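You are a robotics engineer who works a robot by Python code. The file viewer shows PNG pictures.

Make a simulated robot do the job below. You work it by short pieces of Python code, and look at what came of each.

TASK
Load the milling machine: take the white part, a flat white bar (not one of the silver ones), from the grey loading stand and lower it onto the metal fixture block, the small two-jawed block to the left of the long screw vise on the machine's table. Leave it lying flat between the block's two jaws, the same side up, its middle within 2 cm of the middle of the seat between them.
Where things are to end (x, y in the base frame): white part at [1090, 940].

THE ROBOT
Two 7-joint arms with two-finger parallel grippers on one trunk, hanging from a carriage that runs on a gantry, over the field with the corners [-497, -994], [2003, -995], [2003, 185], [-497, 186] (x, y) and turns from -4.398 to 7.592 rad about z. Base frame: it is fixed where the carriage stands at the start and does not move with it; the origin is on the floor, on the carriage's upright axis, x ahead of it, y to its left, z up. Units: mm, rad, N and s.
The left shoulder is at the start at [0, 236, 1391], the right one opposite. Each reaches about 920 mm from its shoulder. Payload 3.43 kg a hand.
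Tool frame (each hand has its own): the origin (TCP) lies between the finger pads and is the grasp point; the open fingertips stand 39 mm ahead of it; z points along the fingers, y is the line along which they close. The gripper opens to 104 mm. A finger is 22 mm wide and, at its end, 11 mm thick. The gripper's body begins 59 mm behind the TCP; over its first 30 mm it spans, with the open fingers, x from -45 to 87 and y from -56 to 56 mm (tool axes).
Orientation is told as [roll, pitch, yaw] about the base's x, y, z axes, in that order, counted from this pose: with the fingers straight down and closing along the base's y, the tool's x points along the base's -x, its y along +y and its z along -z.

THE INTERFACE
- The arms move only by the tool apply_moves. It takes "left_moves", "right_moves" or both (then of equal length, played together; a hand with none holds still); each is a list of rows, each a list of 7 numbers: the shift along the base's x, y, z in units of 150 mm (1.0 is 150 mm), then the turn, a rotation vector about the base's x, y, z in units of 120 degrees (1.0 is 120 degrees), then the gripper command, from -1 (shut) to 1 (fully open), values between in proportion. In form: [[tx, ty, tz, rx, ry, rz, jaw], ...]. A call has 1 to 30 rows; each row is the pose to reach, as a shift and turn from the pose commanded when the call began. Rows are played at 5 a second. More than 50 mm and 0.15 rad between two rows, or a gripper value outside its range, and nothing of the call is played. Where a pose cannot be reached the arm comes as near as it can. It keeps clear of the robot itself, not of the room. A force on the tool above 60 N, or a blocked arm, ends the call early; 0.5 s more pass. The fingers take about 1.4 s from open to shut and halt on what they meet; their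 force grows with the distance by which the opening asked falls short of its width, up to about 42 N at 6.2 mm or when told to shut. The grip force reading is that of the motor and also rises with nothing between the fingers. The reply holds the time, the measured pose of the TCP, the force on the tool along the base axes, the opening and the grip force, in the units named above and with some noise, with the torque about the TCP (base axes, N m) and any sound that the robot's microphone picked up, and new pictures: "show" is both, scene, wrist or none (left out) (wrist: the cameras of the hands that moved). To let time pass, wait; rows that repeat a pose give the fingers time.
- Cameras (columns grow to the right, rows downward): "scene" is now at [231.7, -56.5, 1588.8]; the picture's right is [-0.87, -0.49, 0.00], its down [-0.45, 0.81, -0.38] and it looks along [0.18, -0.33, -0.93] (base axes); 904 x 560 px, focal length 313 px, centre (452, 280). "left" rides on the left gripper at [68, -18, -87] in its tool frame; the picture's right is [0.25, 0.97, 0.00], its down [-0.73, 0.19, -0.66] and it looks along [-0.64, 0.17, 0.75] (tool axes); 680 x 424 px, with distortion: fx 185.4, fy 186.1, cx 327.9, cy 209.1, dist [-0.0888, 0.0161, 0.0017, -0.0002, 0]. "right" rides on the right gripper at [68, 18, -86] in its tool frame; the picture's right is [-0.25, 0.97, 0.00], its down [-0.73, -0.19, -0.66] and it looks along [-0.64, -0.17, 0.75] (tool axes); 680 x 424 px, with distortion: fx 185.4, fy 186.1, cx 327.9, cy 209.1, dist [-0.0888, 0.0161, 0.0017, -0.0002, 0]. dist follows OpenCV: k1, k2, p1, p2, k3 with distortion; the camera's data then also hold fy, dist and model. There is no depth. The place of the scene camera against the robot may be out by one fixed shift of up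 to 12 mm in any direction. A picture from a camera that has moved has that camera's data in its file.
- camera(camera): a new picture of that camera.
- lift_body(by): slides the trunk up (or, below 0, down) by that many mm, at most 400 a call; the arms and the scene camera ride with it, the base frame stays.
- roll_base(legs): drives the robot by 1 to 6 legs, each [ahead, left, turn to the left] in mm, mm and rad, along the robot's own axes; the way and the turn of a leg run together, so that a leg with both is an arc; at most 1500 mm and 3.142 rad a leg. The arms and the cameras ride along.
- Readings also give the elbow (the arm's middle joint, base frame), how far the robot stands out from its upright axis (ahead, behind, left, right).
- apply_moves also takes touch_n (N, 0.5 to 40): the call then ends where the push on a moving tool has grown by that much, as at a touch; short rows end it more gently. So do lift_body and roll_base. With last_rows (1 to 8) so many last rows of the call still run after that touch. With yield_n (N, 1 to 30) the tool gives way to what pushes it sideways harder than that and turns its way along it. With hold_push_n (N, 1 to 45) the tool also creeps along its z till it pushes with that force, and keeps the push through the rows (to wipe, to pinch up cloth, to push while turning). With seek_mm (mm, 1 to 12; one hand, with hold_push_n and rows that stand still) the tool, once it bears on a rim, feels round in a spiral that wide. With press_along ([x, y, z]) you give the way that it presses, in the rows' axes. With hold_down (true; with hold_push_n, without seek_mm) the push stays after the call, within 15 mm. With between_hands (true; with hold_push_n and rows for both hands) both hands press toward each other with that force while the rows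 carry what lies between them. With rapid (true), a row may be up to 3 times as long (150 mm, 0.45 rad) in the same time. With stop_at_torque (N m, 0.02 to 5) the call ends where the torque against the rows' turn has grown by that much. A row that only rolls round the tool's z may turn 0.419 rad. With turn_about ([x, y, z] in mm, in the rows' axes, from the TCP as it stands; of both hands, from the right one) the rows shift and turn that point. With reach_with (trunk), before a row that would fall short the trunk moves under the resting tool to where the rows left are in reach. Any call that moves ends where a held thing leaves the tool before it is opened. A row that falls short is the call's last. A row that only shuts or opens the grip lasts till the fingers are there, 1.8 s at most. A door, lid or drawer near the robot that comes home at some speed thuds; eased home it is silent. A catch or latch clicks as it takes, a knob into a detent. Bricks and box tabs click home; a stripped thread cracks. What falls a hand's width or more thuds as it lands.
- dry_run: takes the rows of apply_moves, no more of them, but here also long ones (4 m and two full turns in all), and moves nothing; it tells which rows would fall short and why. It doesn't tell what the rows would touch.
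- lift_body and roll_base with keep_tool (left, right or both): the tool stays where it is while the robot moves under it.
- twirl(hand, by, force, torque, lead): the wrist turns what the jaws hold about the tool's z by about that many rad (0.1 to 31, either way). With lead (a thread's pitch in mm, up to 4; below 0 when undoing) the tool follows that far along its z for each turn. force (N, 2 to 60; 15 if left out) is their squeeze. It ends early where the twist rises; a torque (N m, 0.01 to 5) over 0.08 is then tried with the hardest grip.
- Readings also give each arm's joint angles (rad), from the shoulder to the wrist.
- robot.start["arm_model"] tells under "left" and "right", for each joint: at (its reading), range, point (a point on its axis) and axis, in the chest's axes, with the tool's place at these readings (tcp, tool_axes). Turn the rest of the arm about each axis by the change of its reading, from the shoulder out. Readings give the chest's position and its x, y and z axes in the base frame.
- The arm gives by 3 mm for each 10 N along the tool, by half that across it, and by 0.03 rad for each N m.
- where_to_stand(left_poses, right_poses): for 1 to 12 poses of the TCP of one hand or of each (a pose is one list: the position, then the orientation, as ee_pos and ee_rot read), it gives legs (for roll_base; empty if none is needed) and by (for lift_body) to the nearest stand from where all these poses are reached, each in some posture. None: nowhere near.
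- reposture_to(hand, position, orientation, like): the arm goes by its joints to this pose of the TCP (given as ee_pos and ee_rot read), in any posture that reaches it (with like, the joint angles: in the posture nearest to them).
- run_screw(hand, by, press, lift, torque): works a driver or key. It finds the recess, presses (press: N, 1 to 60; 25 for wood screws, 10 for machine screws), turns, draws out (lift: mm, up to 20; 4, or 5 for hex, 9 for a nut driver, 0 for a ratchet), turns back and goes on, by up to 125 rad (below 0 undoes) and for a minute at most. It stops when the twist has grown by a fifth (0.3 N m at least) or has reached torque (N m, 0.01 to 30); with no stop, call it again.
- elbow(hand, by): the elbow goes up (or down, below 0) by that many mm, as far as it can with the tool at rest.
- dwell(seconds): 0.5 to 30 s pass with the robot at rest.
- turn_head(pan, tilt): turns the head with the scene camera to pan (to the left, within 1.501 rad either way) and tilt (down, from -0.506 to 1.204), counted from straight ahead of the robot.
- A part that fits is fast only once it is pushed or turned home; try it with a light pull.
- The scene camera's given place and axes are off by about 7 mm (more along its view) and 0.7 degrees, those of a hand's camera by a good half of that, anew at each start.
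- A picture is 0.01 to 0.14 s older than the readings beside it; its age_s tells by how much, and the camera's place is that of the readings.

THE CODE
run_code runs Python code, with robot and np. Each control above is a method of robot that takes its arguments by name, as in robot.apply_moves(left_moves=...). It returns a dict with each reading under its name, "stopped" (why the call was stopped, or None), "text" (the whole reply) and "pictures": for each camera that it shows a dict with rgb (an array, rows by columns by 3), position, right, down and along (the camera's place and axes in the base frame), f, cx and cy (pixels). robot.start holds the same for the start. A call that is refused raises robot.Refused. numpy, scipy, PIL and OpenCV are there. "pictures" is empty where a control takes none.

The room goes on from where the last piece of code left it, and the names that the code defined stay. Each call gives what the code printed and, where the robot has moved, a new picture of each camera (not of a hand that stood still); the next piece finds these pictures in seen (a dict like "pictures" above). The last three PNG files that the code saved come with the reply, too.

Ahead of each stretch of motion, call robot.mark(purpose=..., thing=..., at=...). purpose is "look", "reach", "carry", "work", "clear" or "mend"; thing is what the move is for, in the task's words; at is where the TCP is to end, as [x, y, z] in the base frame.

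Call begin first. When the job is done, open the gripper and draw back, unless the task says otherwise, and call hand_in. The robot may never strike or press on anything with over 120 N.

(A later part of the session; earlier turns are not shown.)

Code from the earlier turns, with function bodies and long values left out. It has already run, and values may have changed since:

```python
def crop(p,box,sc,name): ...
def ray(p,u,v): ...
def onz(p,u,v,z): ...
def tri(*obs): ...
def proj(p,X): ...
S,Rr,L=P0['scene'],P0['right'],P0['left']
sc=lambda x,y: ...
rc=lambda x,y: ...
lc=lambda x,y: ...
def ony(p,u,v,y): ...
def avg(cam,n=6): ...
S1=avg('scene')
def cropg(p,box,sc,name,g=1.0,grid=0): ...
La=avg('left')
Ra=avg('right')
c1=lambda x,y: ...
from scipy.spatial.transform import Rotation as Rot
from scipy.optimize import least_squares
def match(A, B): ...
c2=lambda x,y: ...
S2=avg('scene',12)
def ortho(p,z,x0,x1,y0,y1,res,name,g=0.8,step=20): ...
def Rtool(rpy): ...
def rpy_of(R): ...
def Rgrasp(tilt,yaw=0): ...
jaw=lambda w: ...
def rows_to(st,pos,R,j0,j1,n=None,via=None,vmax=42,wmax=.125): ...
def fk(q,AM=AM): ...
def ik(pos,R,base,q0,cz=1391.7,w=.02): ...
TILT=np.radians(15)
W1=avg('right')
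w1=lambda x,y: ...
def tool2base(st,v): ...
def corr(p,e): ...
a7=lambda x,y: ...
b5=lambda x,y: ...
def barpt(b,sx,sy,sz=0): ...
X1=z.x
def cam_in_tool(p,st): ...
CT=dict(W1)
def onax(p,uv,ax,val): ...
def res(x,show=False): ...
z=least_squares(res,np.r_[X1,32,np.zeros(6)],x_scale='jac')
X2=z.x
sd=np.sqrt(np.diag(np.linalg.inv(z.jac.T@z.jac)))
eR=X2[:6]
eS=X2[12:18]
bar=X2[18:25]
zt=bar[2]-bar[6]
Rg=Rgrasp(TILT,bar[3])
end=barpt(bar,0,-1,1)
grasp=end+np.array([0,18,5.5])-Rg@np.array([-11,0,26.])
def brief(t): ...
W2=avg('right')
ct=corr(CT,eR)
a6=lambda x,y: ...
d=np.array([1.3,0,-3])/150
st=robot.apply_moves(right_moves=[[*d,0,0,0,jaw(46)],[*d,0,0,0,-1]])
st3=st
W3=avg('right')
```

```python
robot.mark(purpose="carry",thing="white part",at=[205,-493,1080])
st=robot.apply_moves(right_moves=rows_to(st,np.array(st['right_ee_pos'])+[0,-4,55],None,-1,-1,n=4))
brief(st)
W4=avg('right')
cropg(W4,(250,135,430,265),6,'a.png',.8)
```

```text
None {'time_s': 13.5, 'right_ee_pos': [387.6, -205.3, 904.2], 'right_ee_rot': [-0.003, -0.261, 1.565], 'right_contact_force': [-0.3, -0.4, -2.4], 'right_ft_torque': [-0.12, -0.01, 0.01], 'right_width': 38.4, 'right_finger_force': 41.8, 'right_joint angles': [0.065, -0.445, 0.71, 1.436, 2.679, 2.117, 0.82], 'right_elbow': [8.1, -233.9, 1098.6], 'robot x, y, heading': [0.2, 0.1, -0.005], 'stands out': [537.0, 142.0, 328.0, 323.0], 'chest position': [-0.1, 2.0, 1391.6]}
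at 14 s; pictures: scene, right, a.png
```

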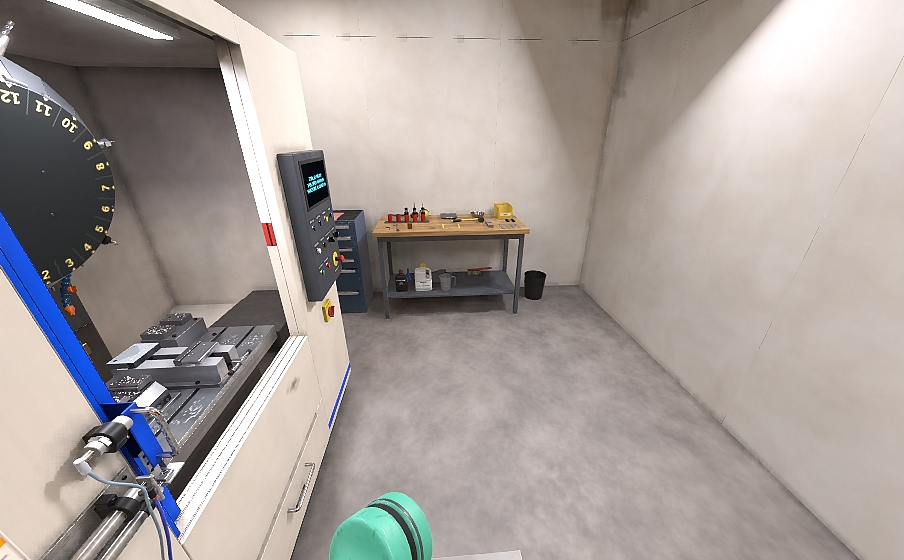

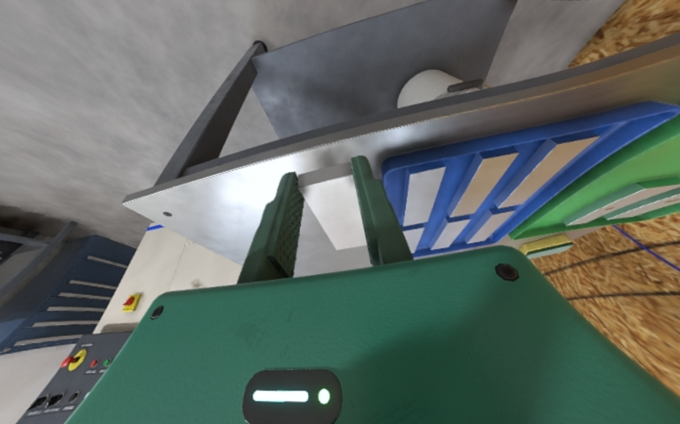

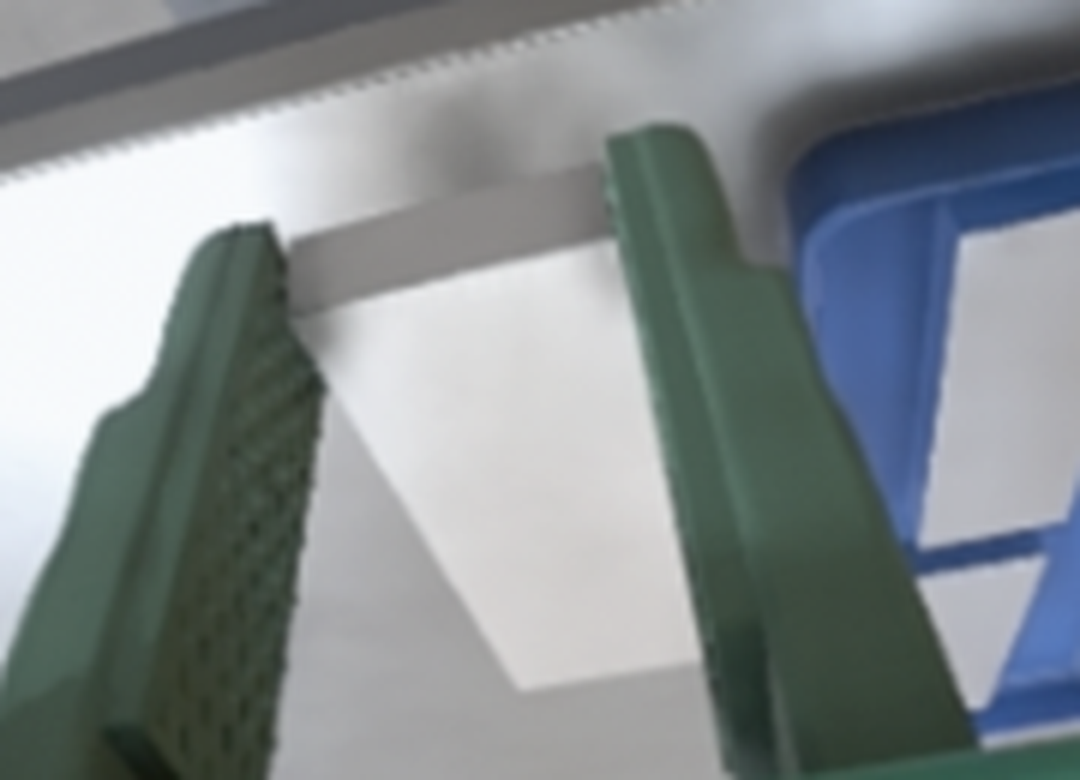

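```python
H=np.radians(140)
Rz=lambda a:Rot.from_euler('z',a).as_matrix()
p0=np.array(st['right_ee_pos']);p1=np.array([205,-493,1080.])
sh=np.array([0,-234,0.])
a0,a1=[np.arctan2(*(p-sh)[1::-1]) for p in (p0,p1)];r0,r1=[np.hypot(*(p-sh)[:2]) for p in (p0,p1)]
v=np.r_[.2,.5,.8,np.ones(16),.8,.5,.2];sm=np.cumsum(v)/v.sum()
rows=[]
for a in sm:
    an=a0+(a1-a0)*a;rr=r0+(r1-r0)*a
    p=sh+[rr*np.cos(an),rr*np.sin(an),p0[2]+(p1[2]-p0[2])*a]
    rows.append([*((p-p0)/150),0,0,-H*a/np.radians(120),-1])
t=robot.dry_run(right_moves=rows)['text'];print(t)
if t.startswith('every'):
    robot.mark(purpose="carry",thing="white part",at=p1.tolist())
    st=robot.apply_moves(right_moves=rows);brief(st)
```

```text
every row is in reach
None {'time_s': 18.4, 'right_ee_pos': [204.6, -492.9, 1079.0], 'right_ee_rot': [-0.008, -0.262, -0.877], 'right_contact_force': [0.1, -0.1, -1.1], 'right_ft_torque': [0.05, 0.04, -0.02], 'right_width': 38.4, 'right_finger_force': 42.0, 'right_joint angles': [0.899, -0.799, 0.859, 2.058, 2.262, 2.358, 2.241], 'right_elbow': [-41.9, -183.5, 1123.0], 'robot x, y, heading': [0.2, 0.1, -0.005], 'stands out': [537.0, 159.0, 328.0, 534.0], 'chest position': [0.1, 0.4, 1394.9]}
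at 18 s; pictures: scene, right
```

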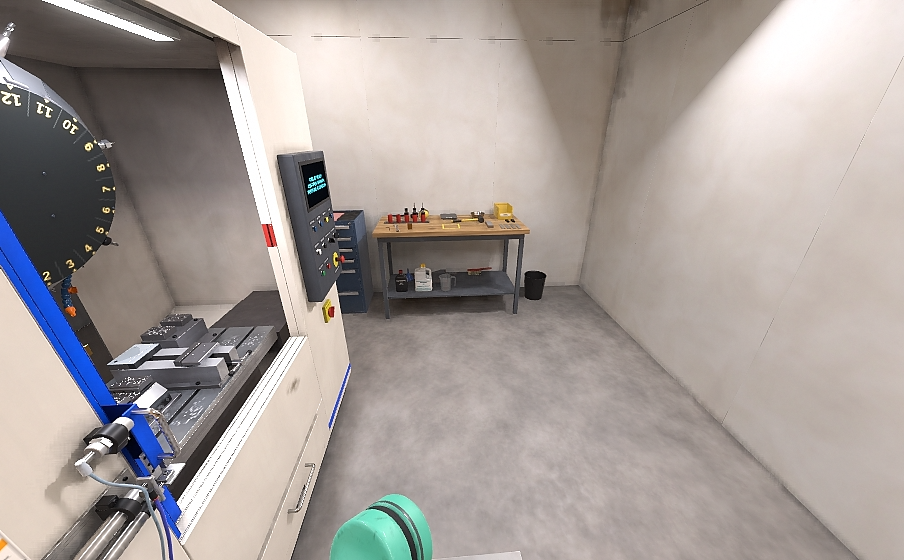

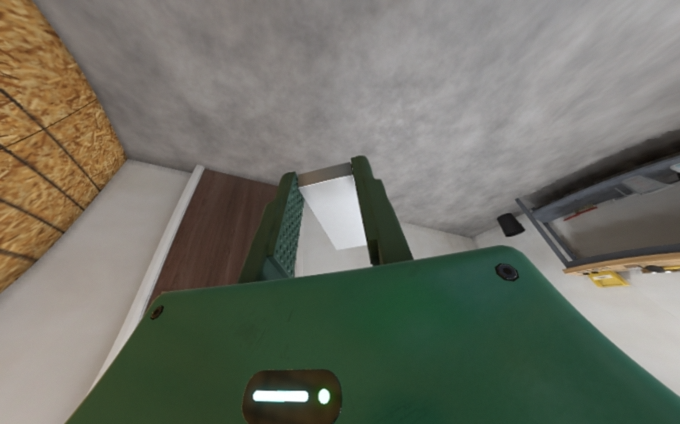

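```python
def leg_to(cur,goal):
    th=goal[2]-cur[2];d=Rz(-cur[2]-th/2)[:2,:2]@(np.array(goal[:2])-cur[:2])*((th/2)/np.sin(th/2) if abs(th)>1e-6 else 1)
    return np.array([d[0],d[1],th])
goal=[930,90,H]
lg=leg_to(st['robot x, y, heading'],goal);print(lg,onz(S,530,128,0))
robot.mark(purpose="carry",thing="white part",at=[1090,600,1080])
st=robot.roll_base(legs=[(lg*0.68).tolist()]);brief(st);print(st['left_ee_pos'])
S3=avg('scene')
u,v=proj(S3,[1090,940,970]).astype(int)
cropg(S3,(u-60,v-45,u+60,v+45),9,'a.png',.8);print(u,v)
```

```text
[  526.6282 -1095.9234     2.4485] [  631.4458 -1861.2715     0.    ]
None {'time_s': 22.8, 'right_ee_pos': [1182.8, -12.9, 1079.1], 'right_ee_rot': [-0.004, -0.263, 0.723], 'right_contact_force': [-1.3, 0.1, -1.1], 'right_ft_torque': [-0.04, 0.05, 0.0], 'right_width': 38.4, 'right_finger_force': 42.0, 'right_joint angles': [0.899, -0.799, 0.859, 2.059, 2.264, 2.358, 2.239], 'right_elbow': [880.7, -266.3, 1123.5], 'robot x, y, heading': [697.0, -227.2, 1.602], 'stands out': [537.0, 159.0, 328.0, 533.0], 'chest position': [695.7, -231.8, 1395.0]}
[631.5, 239.4, 1072.2]
553 358
at 23 s; pictures: scene, right, left, a.png
```

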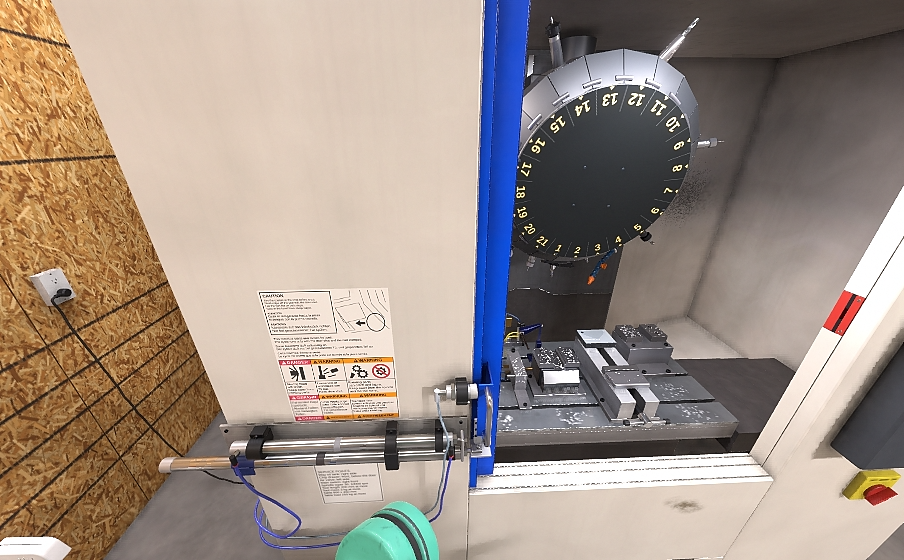

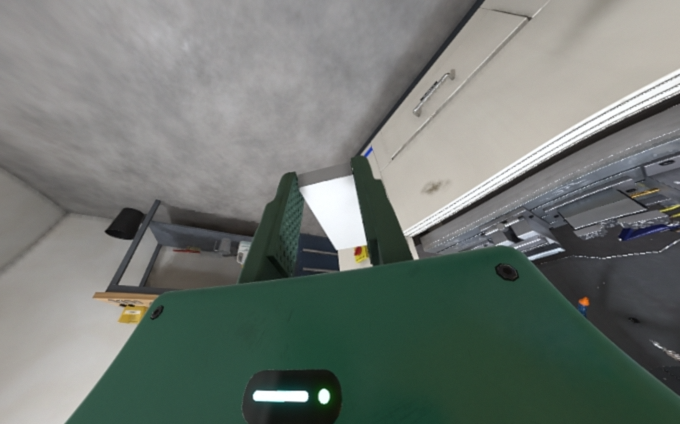

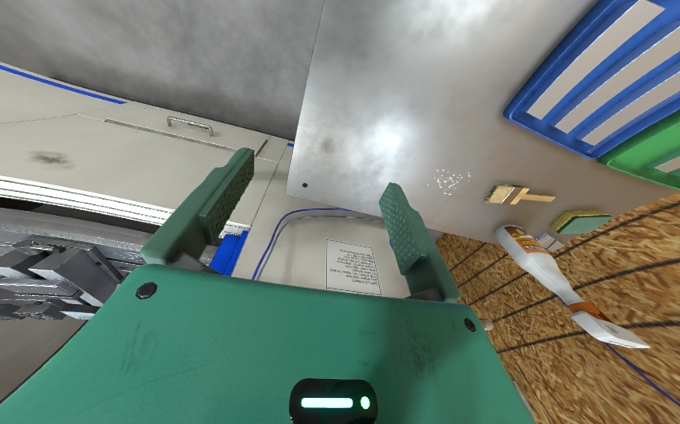

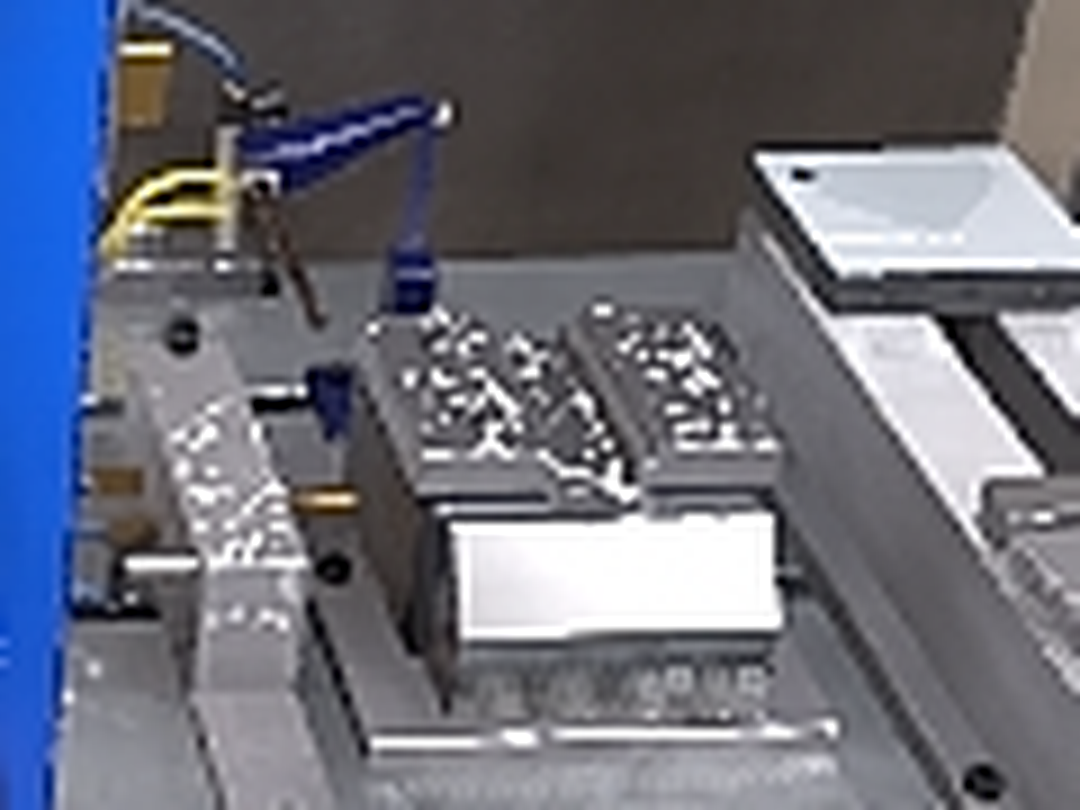

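```python
L3=seen['left'];s2,s3,s1=corr(S2,eS),corr(S3,eS),corr(S1,eS)
print('bottle top',tri((s3,40,545),(L3,610,328)),'foot',onz(L3,508,234,822))
print('bracket',tri((s2,134,402),(s3,490,381)),'clamp',tri((s1,412,382),(s3,392,468)),'sensor',tri((s2,78,463),(s3,437,391)),'handle',tri((s2,158,413),(s3,492,402)))
print('turret 2',tri((s2,46,274),(s3,578,250)),'12',tri((s2,10,97),(s3,634,99)),'nozzle',tri((s2,71,313),(s3,590,283)))
print('jaw corner',tri((s2,149,375),(s3,493+778/9,313+445/9)),'sill',tri((s2,307,336),(s3,773,479)))
for h in np.linspace(1.602,H,5):
    c=np.array(st['robot x, y, heading']);l=leg_to(c,goal);f=(h-c[2])/l[2];th=l[2]*f
    b=c[:2]+Rz(c[2]+th/2)[:2,:2]@l[:2]*f*(np.sinc(th/2/np.pi))
    print(round(h,2),b.round(0),[(b+Rz(h)[:2,:2]@k).round(0) for k in ([474,51],[149,183],[0,236],[205,-493],[282,-585])])
ortho(s3,965,980,1240,800,1060,3.5,'a.png')
cropg(S3,(495,200,700,345),5,'b.png',.7)
```

```text
bottle top (array([  64.4,  375.9, 1075.9]), [6.4, 6.4]) foot [ 23.2466 395.6957 822.    ]
bracket (array([ 796.6,  560.2, 1201.5]), [5.9, 5.9]) clamp (array([583.4, 544. , 981.3]), [1.9, 1.9]) sensor (array([ 688.8,  564.3, 1180.5]), [2.9, 2.9]) handle (array([ 798.2,  532.9, 1169.7]), [8.0, 8.0])
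turret 2 (array([1130.9,  978.2, 1333.1]), [1.7, 1.7]) 12 (array([1141.2,  860. , 1729.8]), [0.5, 0.5]) nozzle (array([1292.1, 1165. , 1129.9]), [0.4, 0.4])
jaw corner (array([1160.4,  890.2,  967.9]), [1.9, 1.9]) sill (array([1614.1,  591.2,  785.5]), [4.3, 4.3])
1.6 [ 697. -227.] [array([631., 245.]), array([509., -84.]), array([ 461., -235.]), array([1183.,   -7.]), array([1273.,   73.])]
1.81 [ 779. -168.] [array([616., 280.]), array([566., -67.]), array([ 550., -225.]), array([1209.,  149.]), array([1280.,  245.])]
2.02 [847. -93.] [array([594., 311.]), array([618., -39.]), array([ 635., -197.]), array([1201.,  306.]), array([1250.,  416.])]
2.23 [898.  -6.] [array([567., 336.]), array([662.,  -1.]), array([ 712., -151.]), array([1161.,  459.]), array([1186.,  576.])]
2.44 [930.  90.] [array([534., 356.]), array([698.,  46.]), array([778., -91.]), array([1090.,  599.]), array([1090.,  719.])]
at 23 s; pictures: a.png, b.png
```

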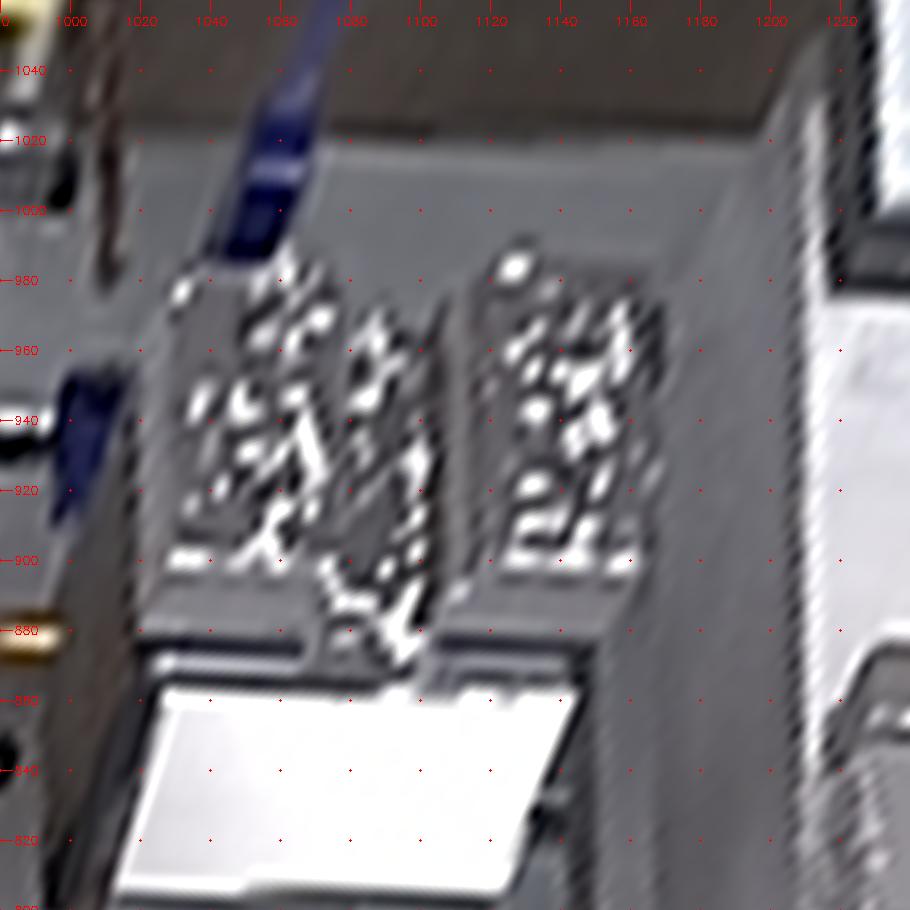

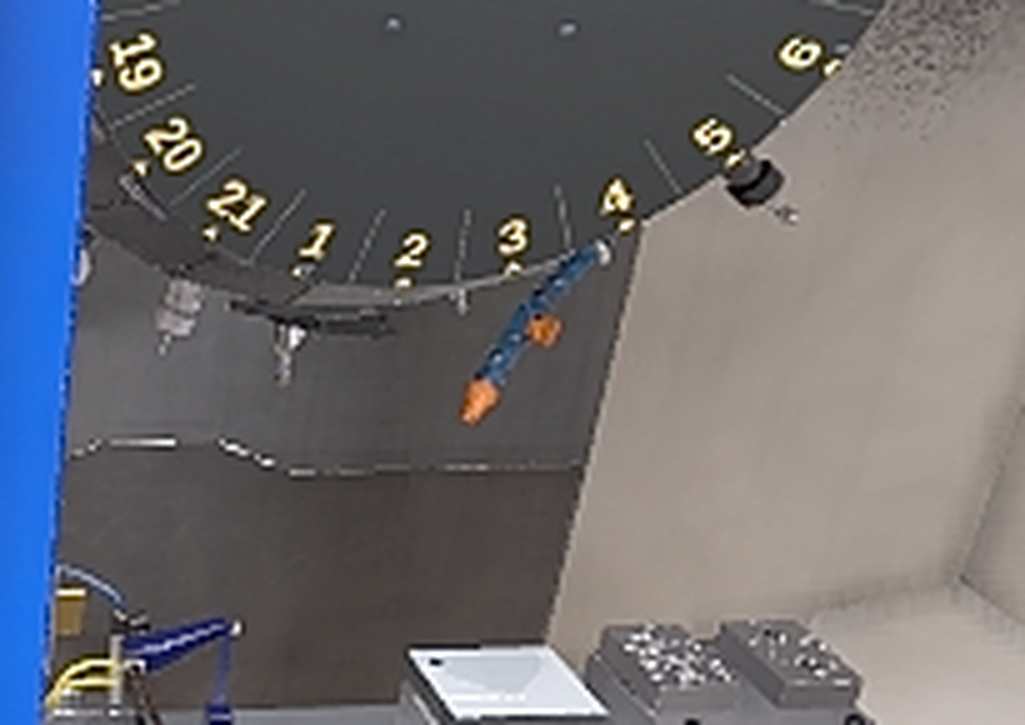

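```python
lg=leg_to(st['robot x, y, heading'],goal);print(lg)
robot.mark(purpose="carry",thing="white part",at=[1090,600,1080])
st=robot.roll_base(legs=[lg.tolist()]);brief(st);print(st['left_ee_pos'])
st5=st
S4=avg('scene');W5=avg('right')
u,v=proj(S4,[1090,940,965]).astype(int);print(u,v)
cropg(S4,(u-70,v-55,min(904,u+70),min(560,v+55)),7,'a.png',.8)
cropg(W5,(250,135,430,285),6,'b.png',.8)
```

```text
[ 189.1325 -358.6178    0.8415]
None {'time_s': 25.4, 'right_ee_pos': [1110.5, 587.9, 1079.4], 'right_ee_rot': [-0.003, -0.264, 1.547], 'right_contact_force': [0.0, 1.1, -1.1], 'right_ft_torque': [-0.09, -0.01, -0.01], 'right_width': 38.4, 'right_finger_force': 42.0, 'right_joint angles': [0.899, -0.799, 0.859, 2.061, 2.264, 2.358, 2.239], 'right_elbow': [1092.1, 192.2, 1121.8], 'robot x, y, heading': [939.1, 87.3, 2.425], 'stands out': [537.0, 159.0, 328.0, 533.0], 'chest position': [940.5, 82.4, 1394.0]}
[549.3, 354.9, 1073.0]
939 655
Traceback (most recent call last):
  File "code24", line 8, in <module>
    cropg(S4,(u-70,v-55,min(904,u+70),min(560,v+55)),7,'a.png',.8)
    ~~~~~^^^^^^^^^^^^^^^^^^^^^^^^^^^^^^^^^^^^^^^^^^^^^^^^^^^^^^^^^
  File "code5", line 8, in cropg
    im=Image.fromarray(a).crop(box); im=im.resize((int(im.width*sc),int(im.height*sc)),Image.LANCZOS); im.save(name)
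ValueError: Coordinate 'lower' is less than 'upper'
at 25 s; pictures: scene, right, left
```

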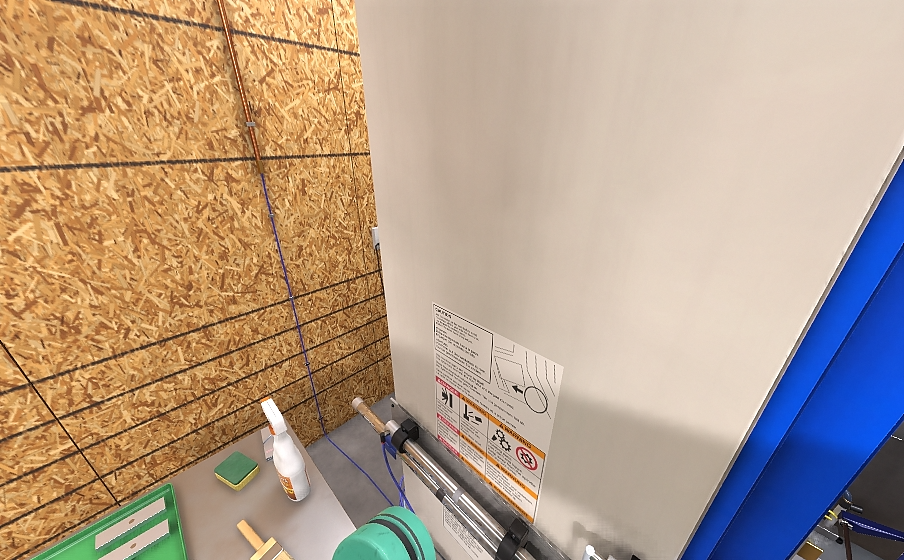

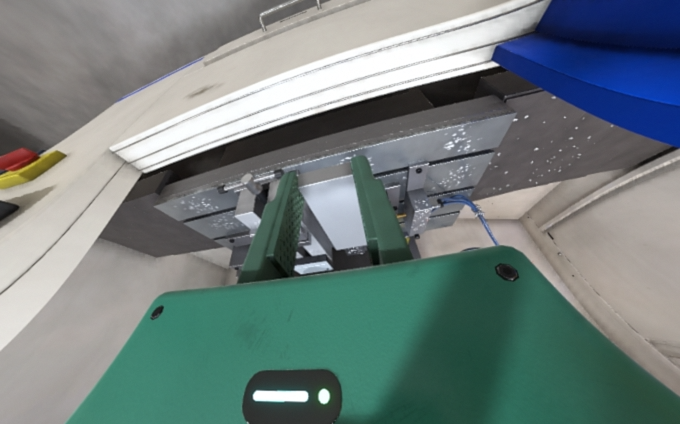

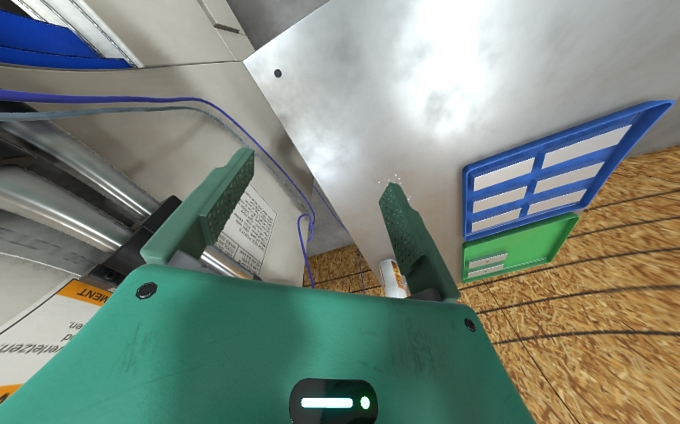

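```python
robot.mark(purpose="look",thing="metal fixture block",at=st['right_ee_pos'])
st=robot.turn_head(pan=-1.3,tilt=0.6);brief(st)
S4=avg('scene',10)
u,v=proj(S4,[1090,940,965]).astype(int);print(u,v,S4['position'])
cropg(S4,(u-60,v-45,u+60,v+55),9,'a.png',.8)
cropg(W5,(290,215,410,285),8,'b.png',.7)
ortho(corr(S4,eS),965,1000,1200,840,1020,5,'c.png')
```

```text
None {'time_s': 27.2, 'right_ee_pos': [1109.4, 589.1, 1079.8], 'right_ee_rot': [-0.004, -0.264, 1.549], 'right_contact_force': [0.5, -0.8, -1.6], 'right_ft_torque': [-0.07, 0.0, 0.0], 'right_width': 38.4, 'right_finger_force': 41.8, 'right_joint angles': [0.899, -0.799, 0.859, 2.059, 2.262, 2.358, 2.239], 'right_elbow': [1093.8, 191.9, 1122.7], 'robot x, y, heading': [939.3, 87.7, 2.425], 'stands out': [537.0, 159.0, 328.0, 534.0], 'chest position': [940.6, 83.7, 1395.2]}
438 338 [ 834.9  310.1 1643.1]
at 27 s; pictures: scene, a.png, b.png, c.png
```

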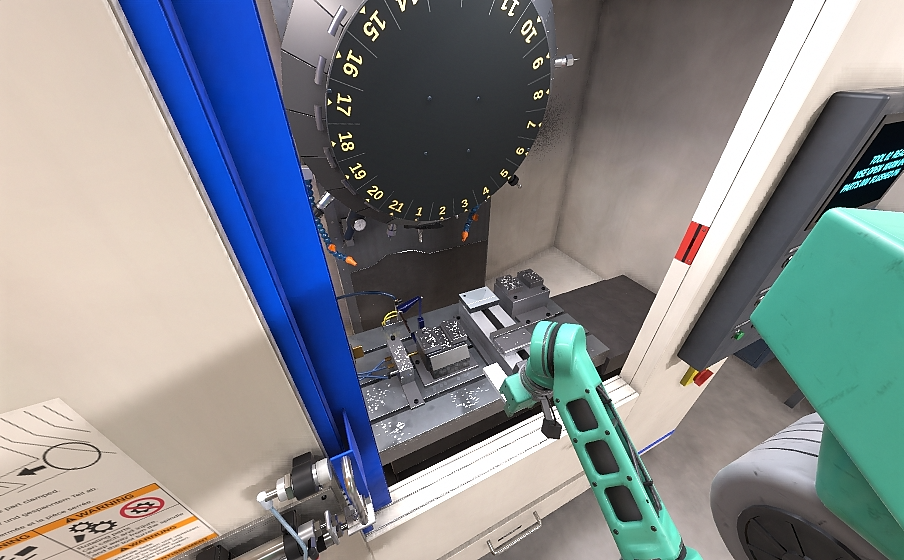

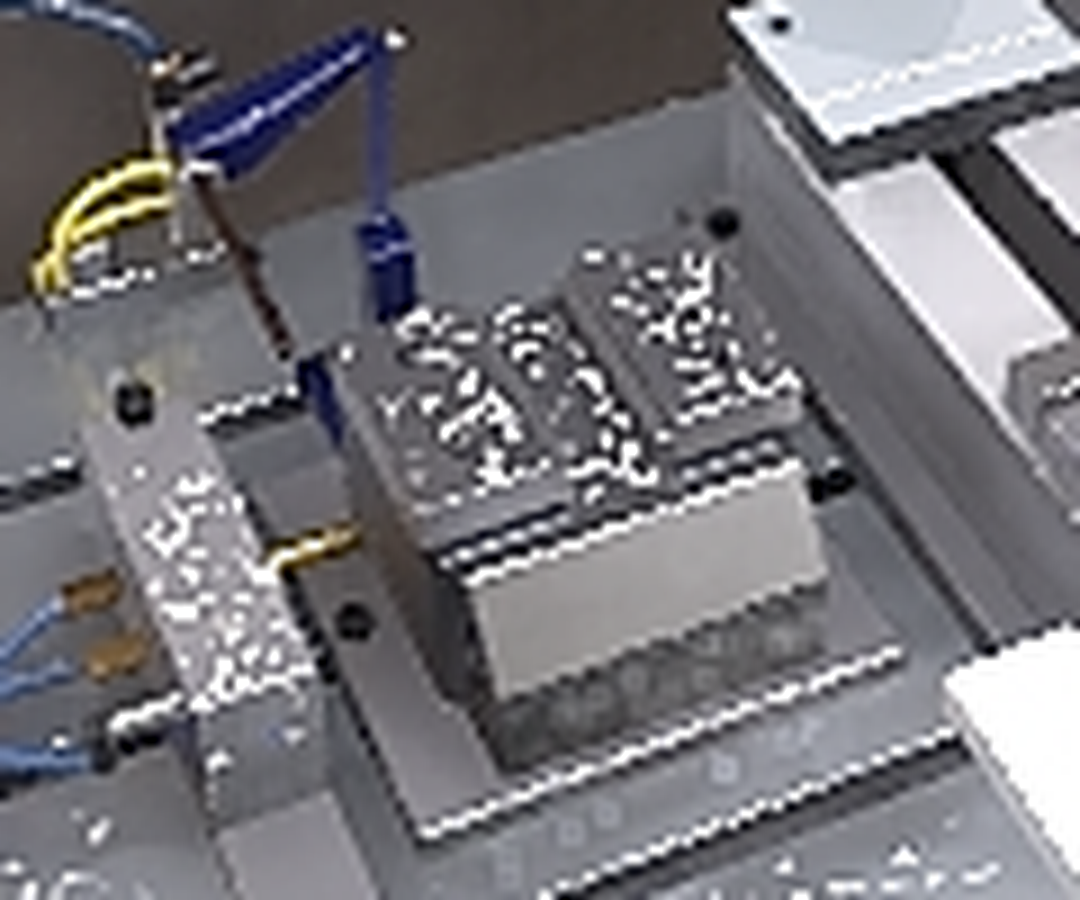

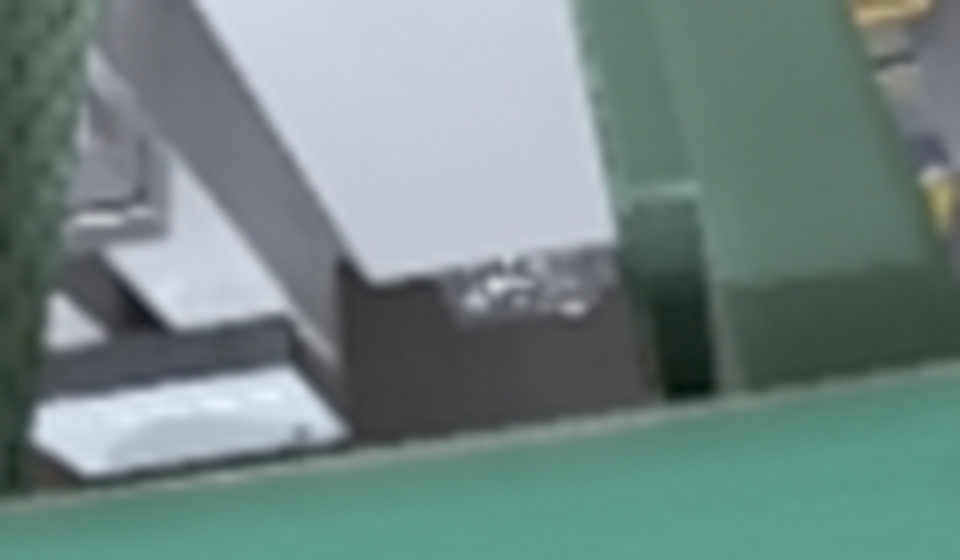

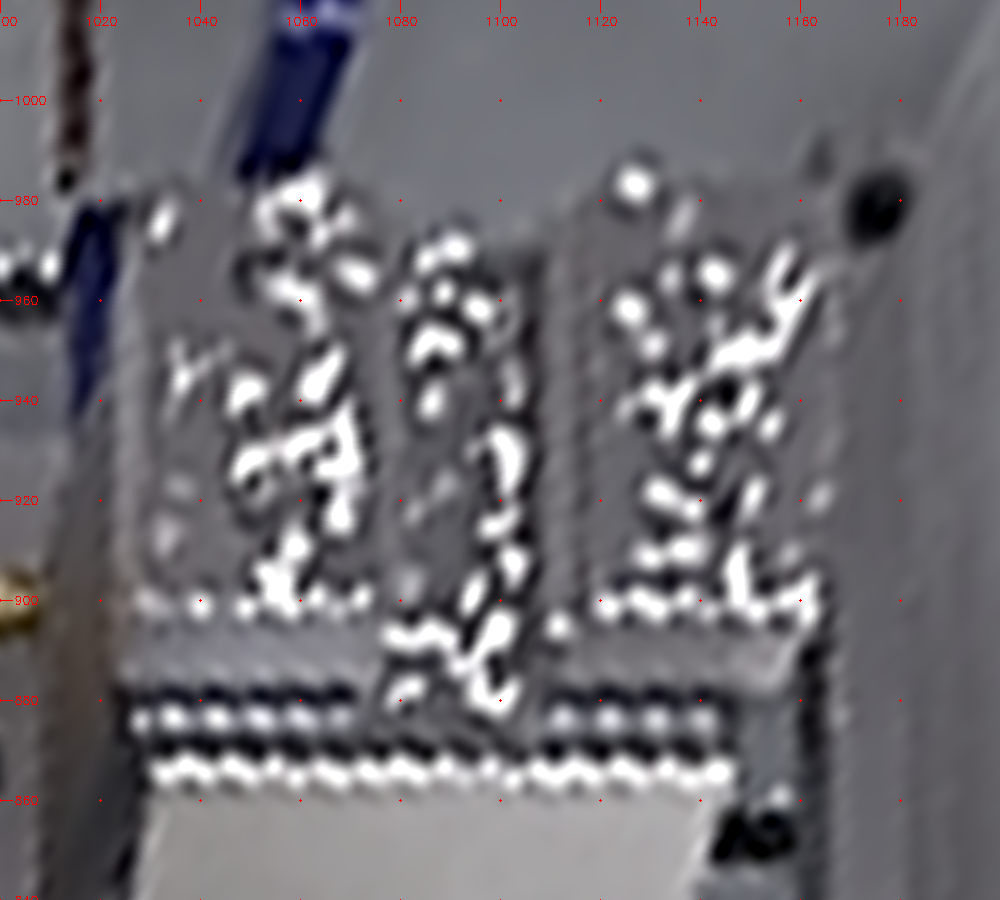

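```python
# bar in tool frame (from the grasp)
Rt3=Rtool(st3['right_ee_rot']);pt3=np.array(st3['right_ee_pos'])
def bart(b,sx,sy,sz=0):
    # b: near-end top centre x,y,z in the tool; tilt; yaw
    Rb=Rgrasp(b[3]).T@Rz(b[4]);return b[:3]+Rb@np.array([sx*19.05,(sy+1)*60.,-sz*12.3])
def fitbar(obs):
    f=lambda b:np.r_[np.concatenate([(proj(ct,bart(b,*c))-a6(*uv))/.4 for c,uv in obs]),(b[3]-.266)/.006,b[4]/.004,b[1]/.3,(b[:3]-b0)/1.5]
    z=least_squares(f,np.r_[b0,.266,0],x_scale='jac');print(z.x,z.fun.round(1));return z.x
b0=Rt3.T@(barpt(bar,0,-1)-pt3);print(b0)
BT=fitbar([((1,-1),(290,318)),((-1,-1),(618,238)),((1,1),(520,692)),((1,-1,1),(291,243))])
s4=corr(S4,eS)
for c in [(1,1),(-1,1),(-1,1,1),(-1,-1)]:
    X=tool2base(st,bart(BT,*c));print(c,X,((proj(s4,X)+.5-[475,355])*12).round(0))
cropg(S4,(475,355,555,425),12,'a.png',1)
a9=lambda x,y:(s4,378+x/9-.5,293+y/9-.5);b8=lambda x,y:(corr(W5,eR),290+x/8-.5,215+y/8-.5);c9=lambda x,y:(s3,493+x/9-.5,313+y/9-.5)
for A,B,C in [((835,143),(293,366),(835,278)),((728,10),(350,434),(752,153))]:
    X,e=tri(a9(*A),c9(*C));print(tri(a9(*A),b8(*B)),X,e)
print('tool tip',tri((s4,421.5,241),(s3,551,276)),'t21',tri((s4,393,239),(s3,527,270)),'nozzle',tri((s4,464,239),(s3,588.5,284)),'blue arm',tri(a9(395,40),c9(443,112)),tri(a9(388,248),c9(412,275)))
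```

```text
[ 4.1428  1.0243 15.6724]
[ 2.9457 -0.0313 17.1812  0.2654  0.0087] [-0.5 -0.2  1.3  1.3 -1.5  0.2  0.2 -1.4 -0.1  2.2 -0.1 -0.8 -0.7  1. ]
(1, 1) [1130.2756  710.4565 1062.3494] [214.  77.]
(-1, 1) [1092.1797  710.9934 1062.2028] [ 42. 144.]
(-1, 1, 1) [1092.2268  710.9754 1049.9029] [ 39. 186.]
(-1, -1) [1090.4878  591.0055 1062.3723] [388. 663.]
(array([1217.8,  983. ,  980. ]), [4.8, 4.8]) [1234.9 1007.6  958.7] [1.3, 1.3]
(array([1218.9, 1070. ,  980. ]), [4.5, 4.5]) [1231.6 1087.9  966.6] [0.5, 0.5]
tool tip (array([1126.1, 1145.5, 1171.8]), [2.3, 2.3]) t21 (array([1043.9, 1181.9, 1181.8]), [4.0, 4.0]) nozzle (array([1322.8, 1228.3, 1094.9]), [1.5, 1.5]) blue arm (array([1107.7, 1127.4,  966.4]), [0.7, 0.7]) (array([1073.2, 1049.3,  936.3]), [0.5, 0.5])
at 27 s; pictures: a.png
```

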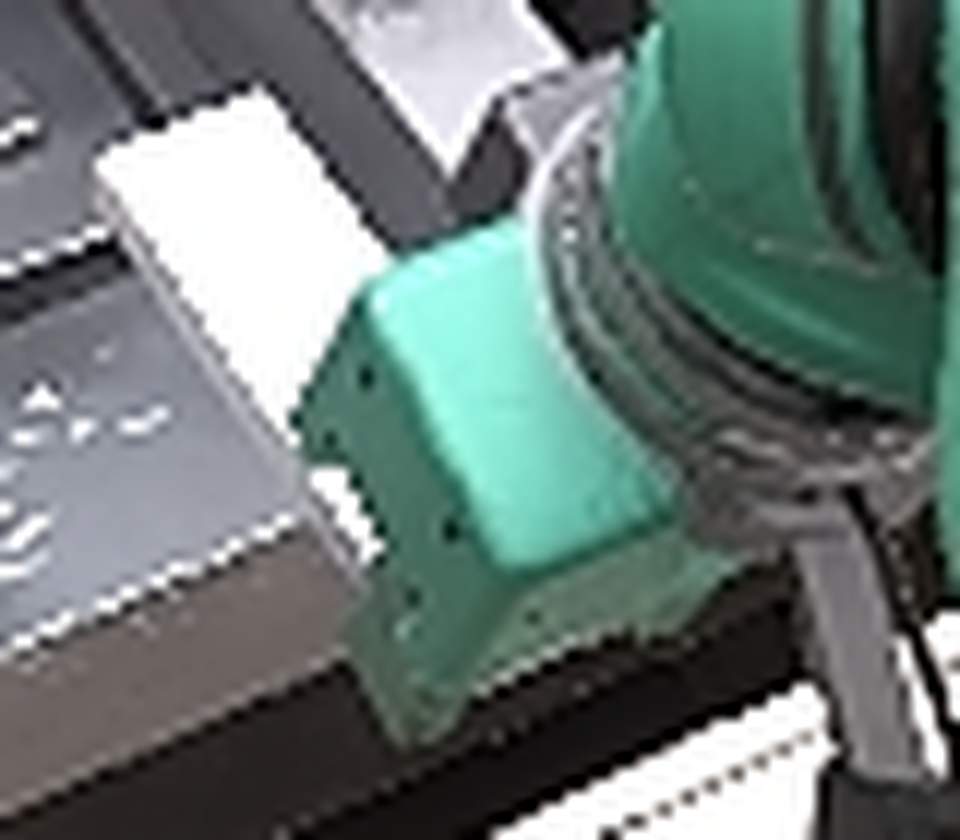

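```python
Rp=Rgrasp(0.266,-0.005)
rows=rows_to(st,[1086,872,1045],Rp,-1,-1,via=[1092,770,1078])
t=robot.dry_run(right_moves=rows)['text'];print(t)
if t.startswith('every'):
    robot.mark(purpose="carry",thing="white part",at=[1086,872,990])
    st=robot.apply_moves(right_moves=rows);brief(st);st6=st
    S5=avg('scene');W6=avg('right',10)
    cropg(W6,(230,95,430,265),5.5,'a.png',.8)
    cropg(S5,(395,295,495,385),10,'b.png',.8)
    ortho(corr(W6,eR),965,1000,1180,830,990,6,'c.png',step=10)
```

```text
every row is in reach
None {'time_s': 29.8, 'right_ee_pos': [1085.1, 872.0, 1042.9], 'right_ee_rot': [0.004, -0.266, 1.564], 'right_contact_force': [-0.3, 0.4, -1.1], 'right_ft_torque': [-0.1, 0.01, -0.04], 'right_width': 38.4, 'right_finger_force': 41.9, 'right_joint angles': [0.836, 0.262, 0.572, 1.086, 2.457, 2.033, 2.485], 'right_elbow': [1092.6, 448.6, 1159.5], 'robot x, y, heading': [939.3, 87.7, 2.425], 'stands out': [537.0, 100.0, 328.0, 731.0], 'chest position': [940.6, 83.7, 1395.1]}
at 30 s; pictures: scene, right, a.png, b.png, c.png
```

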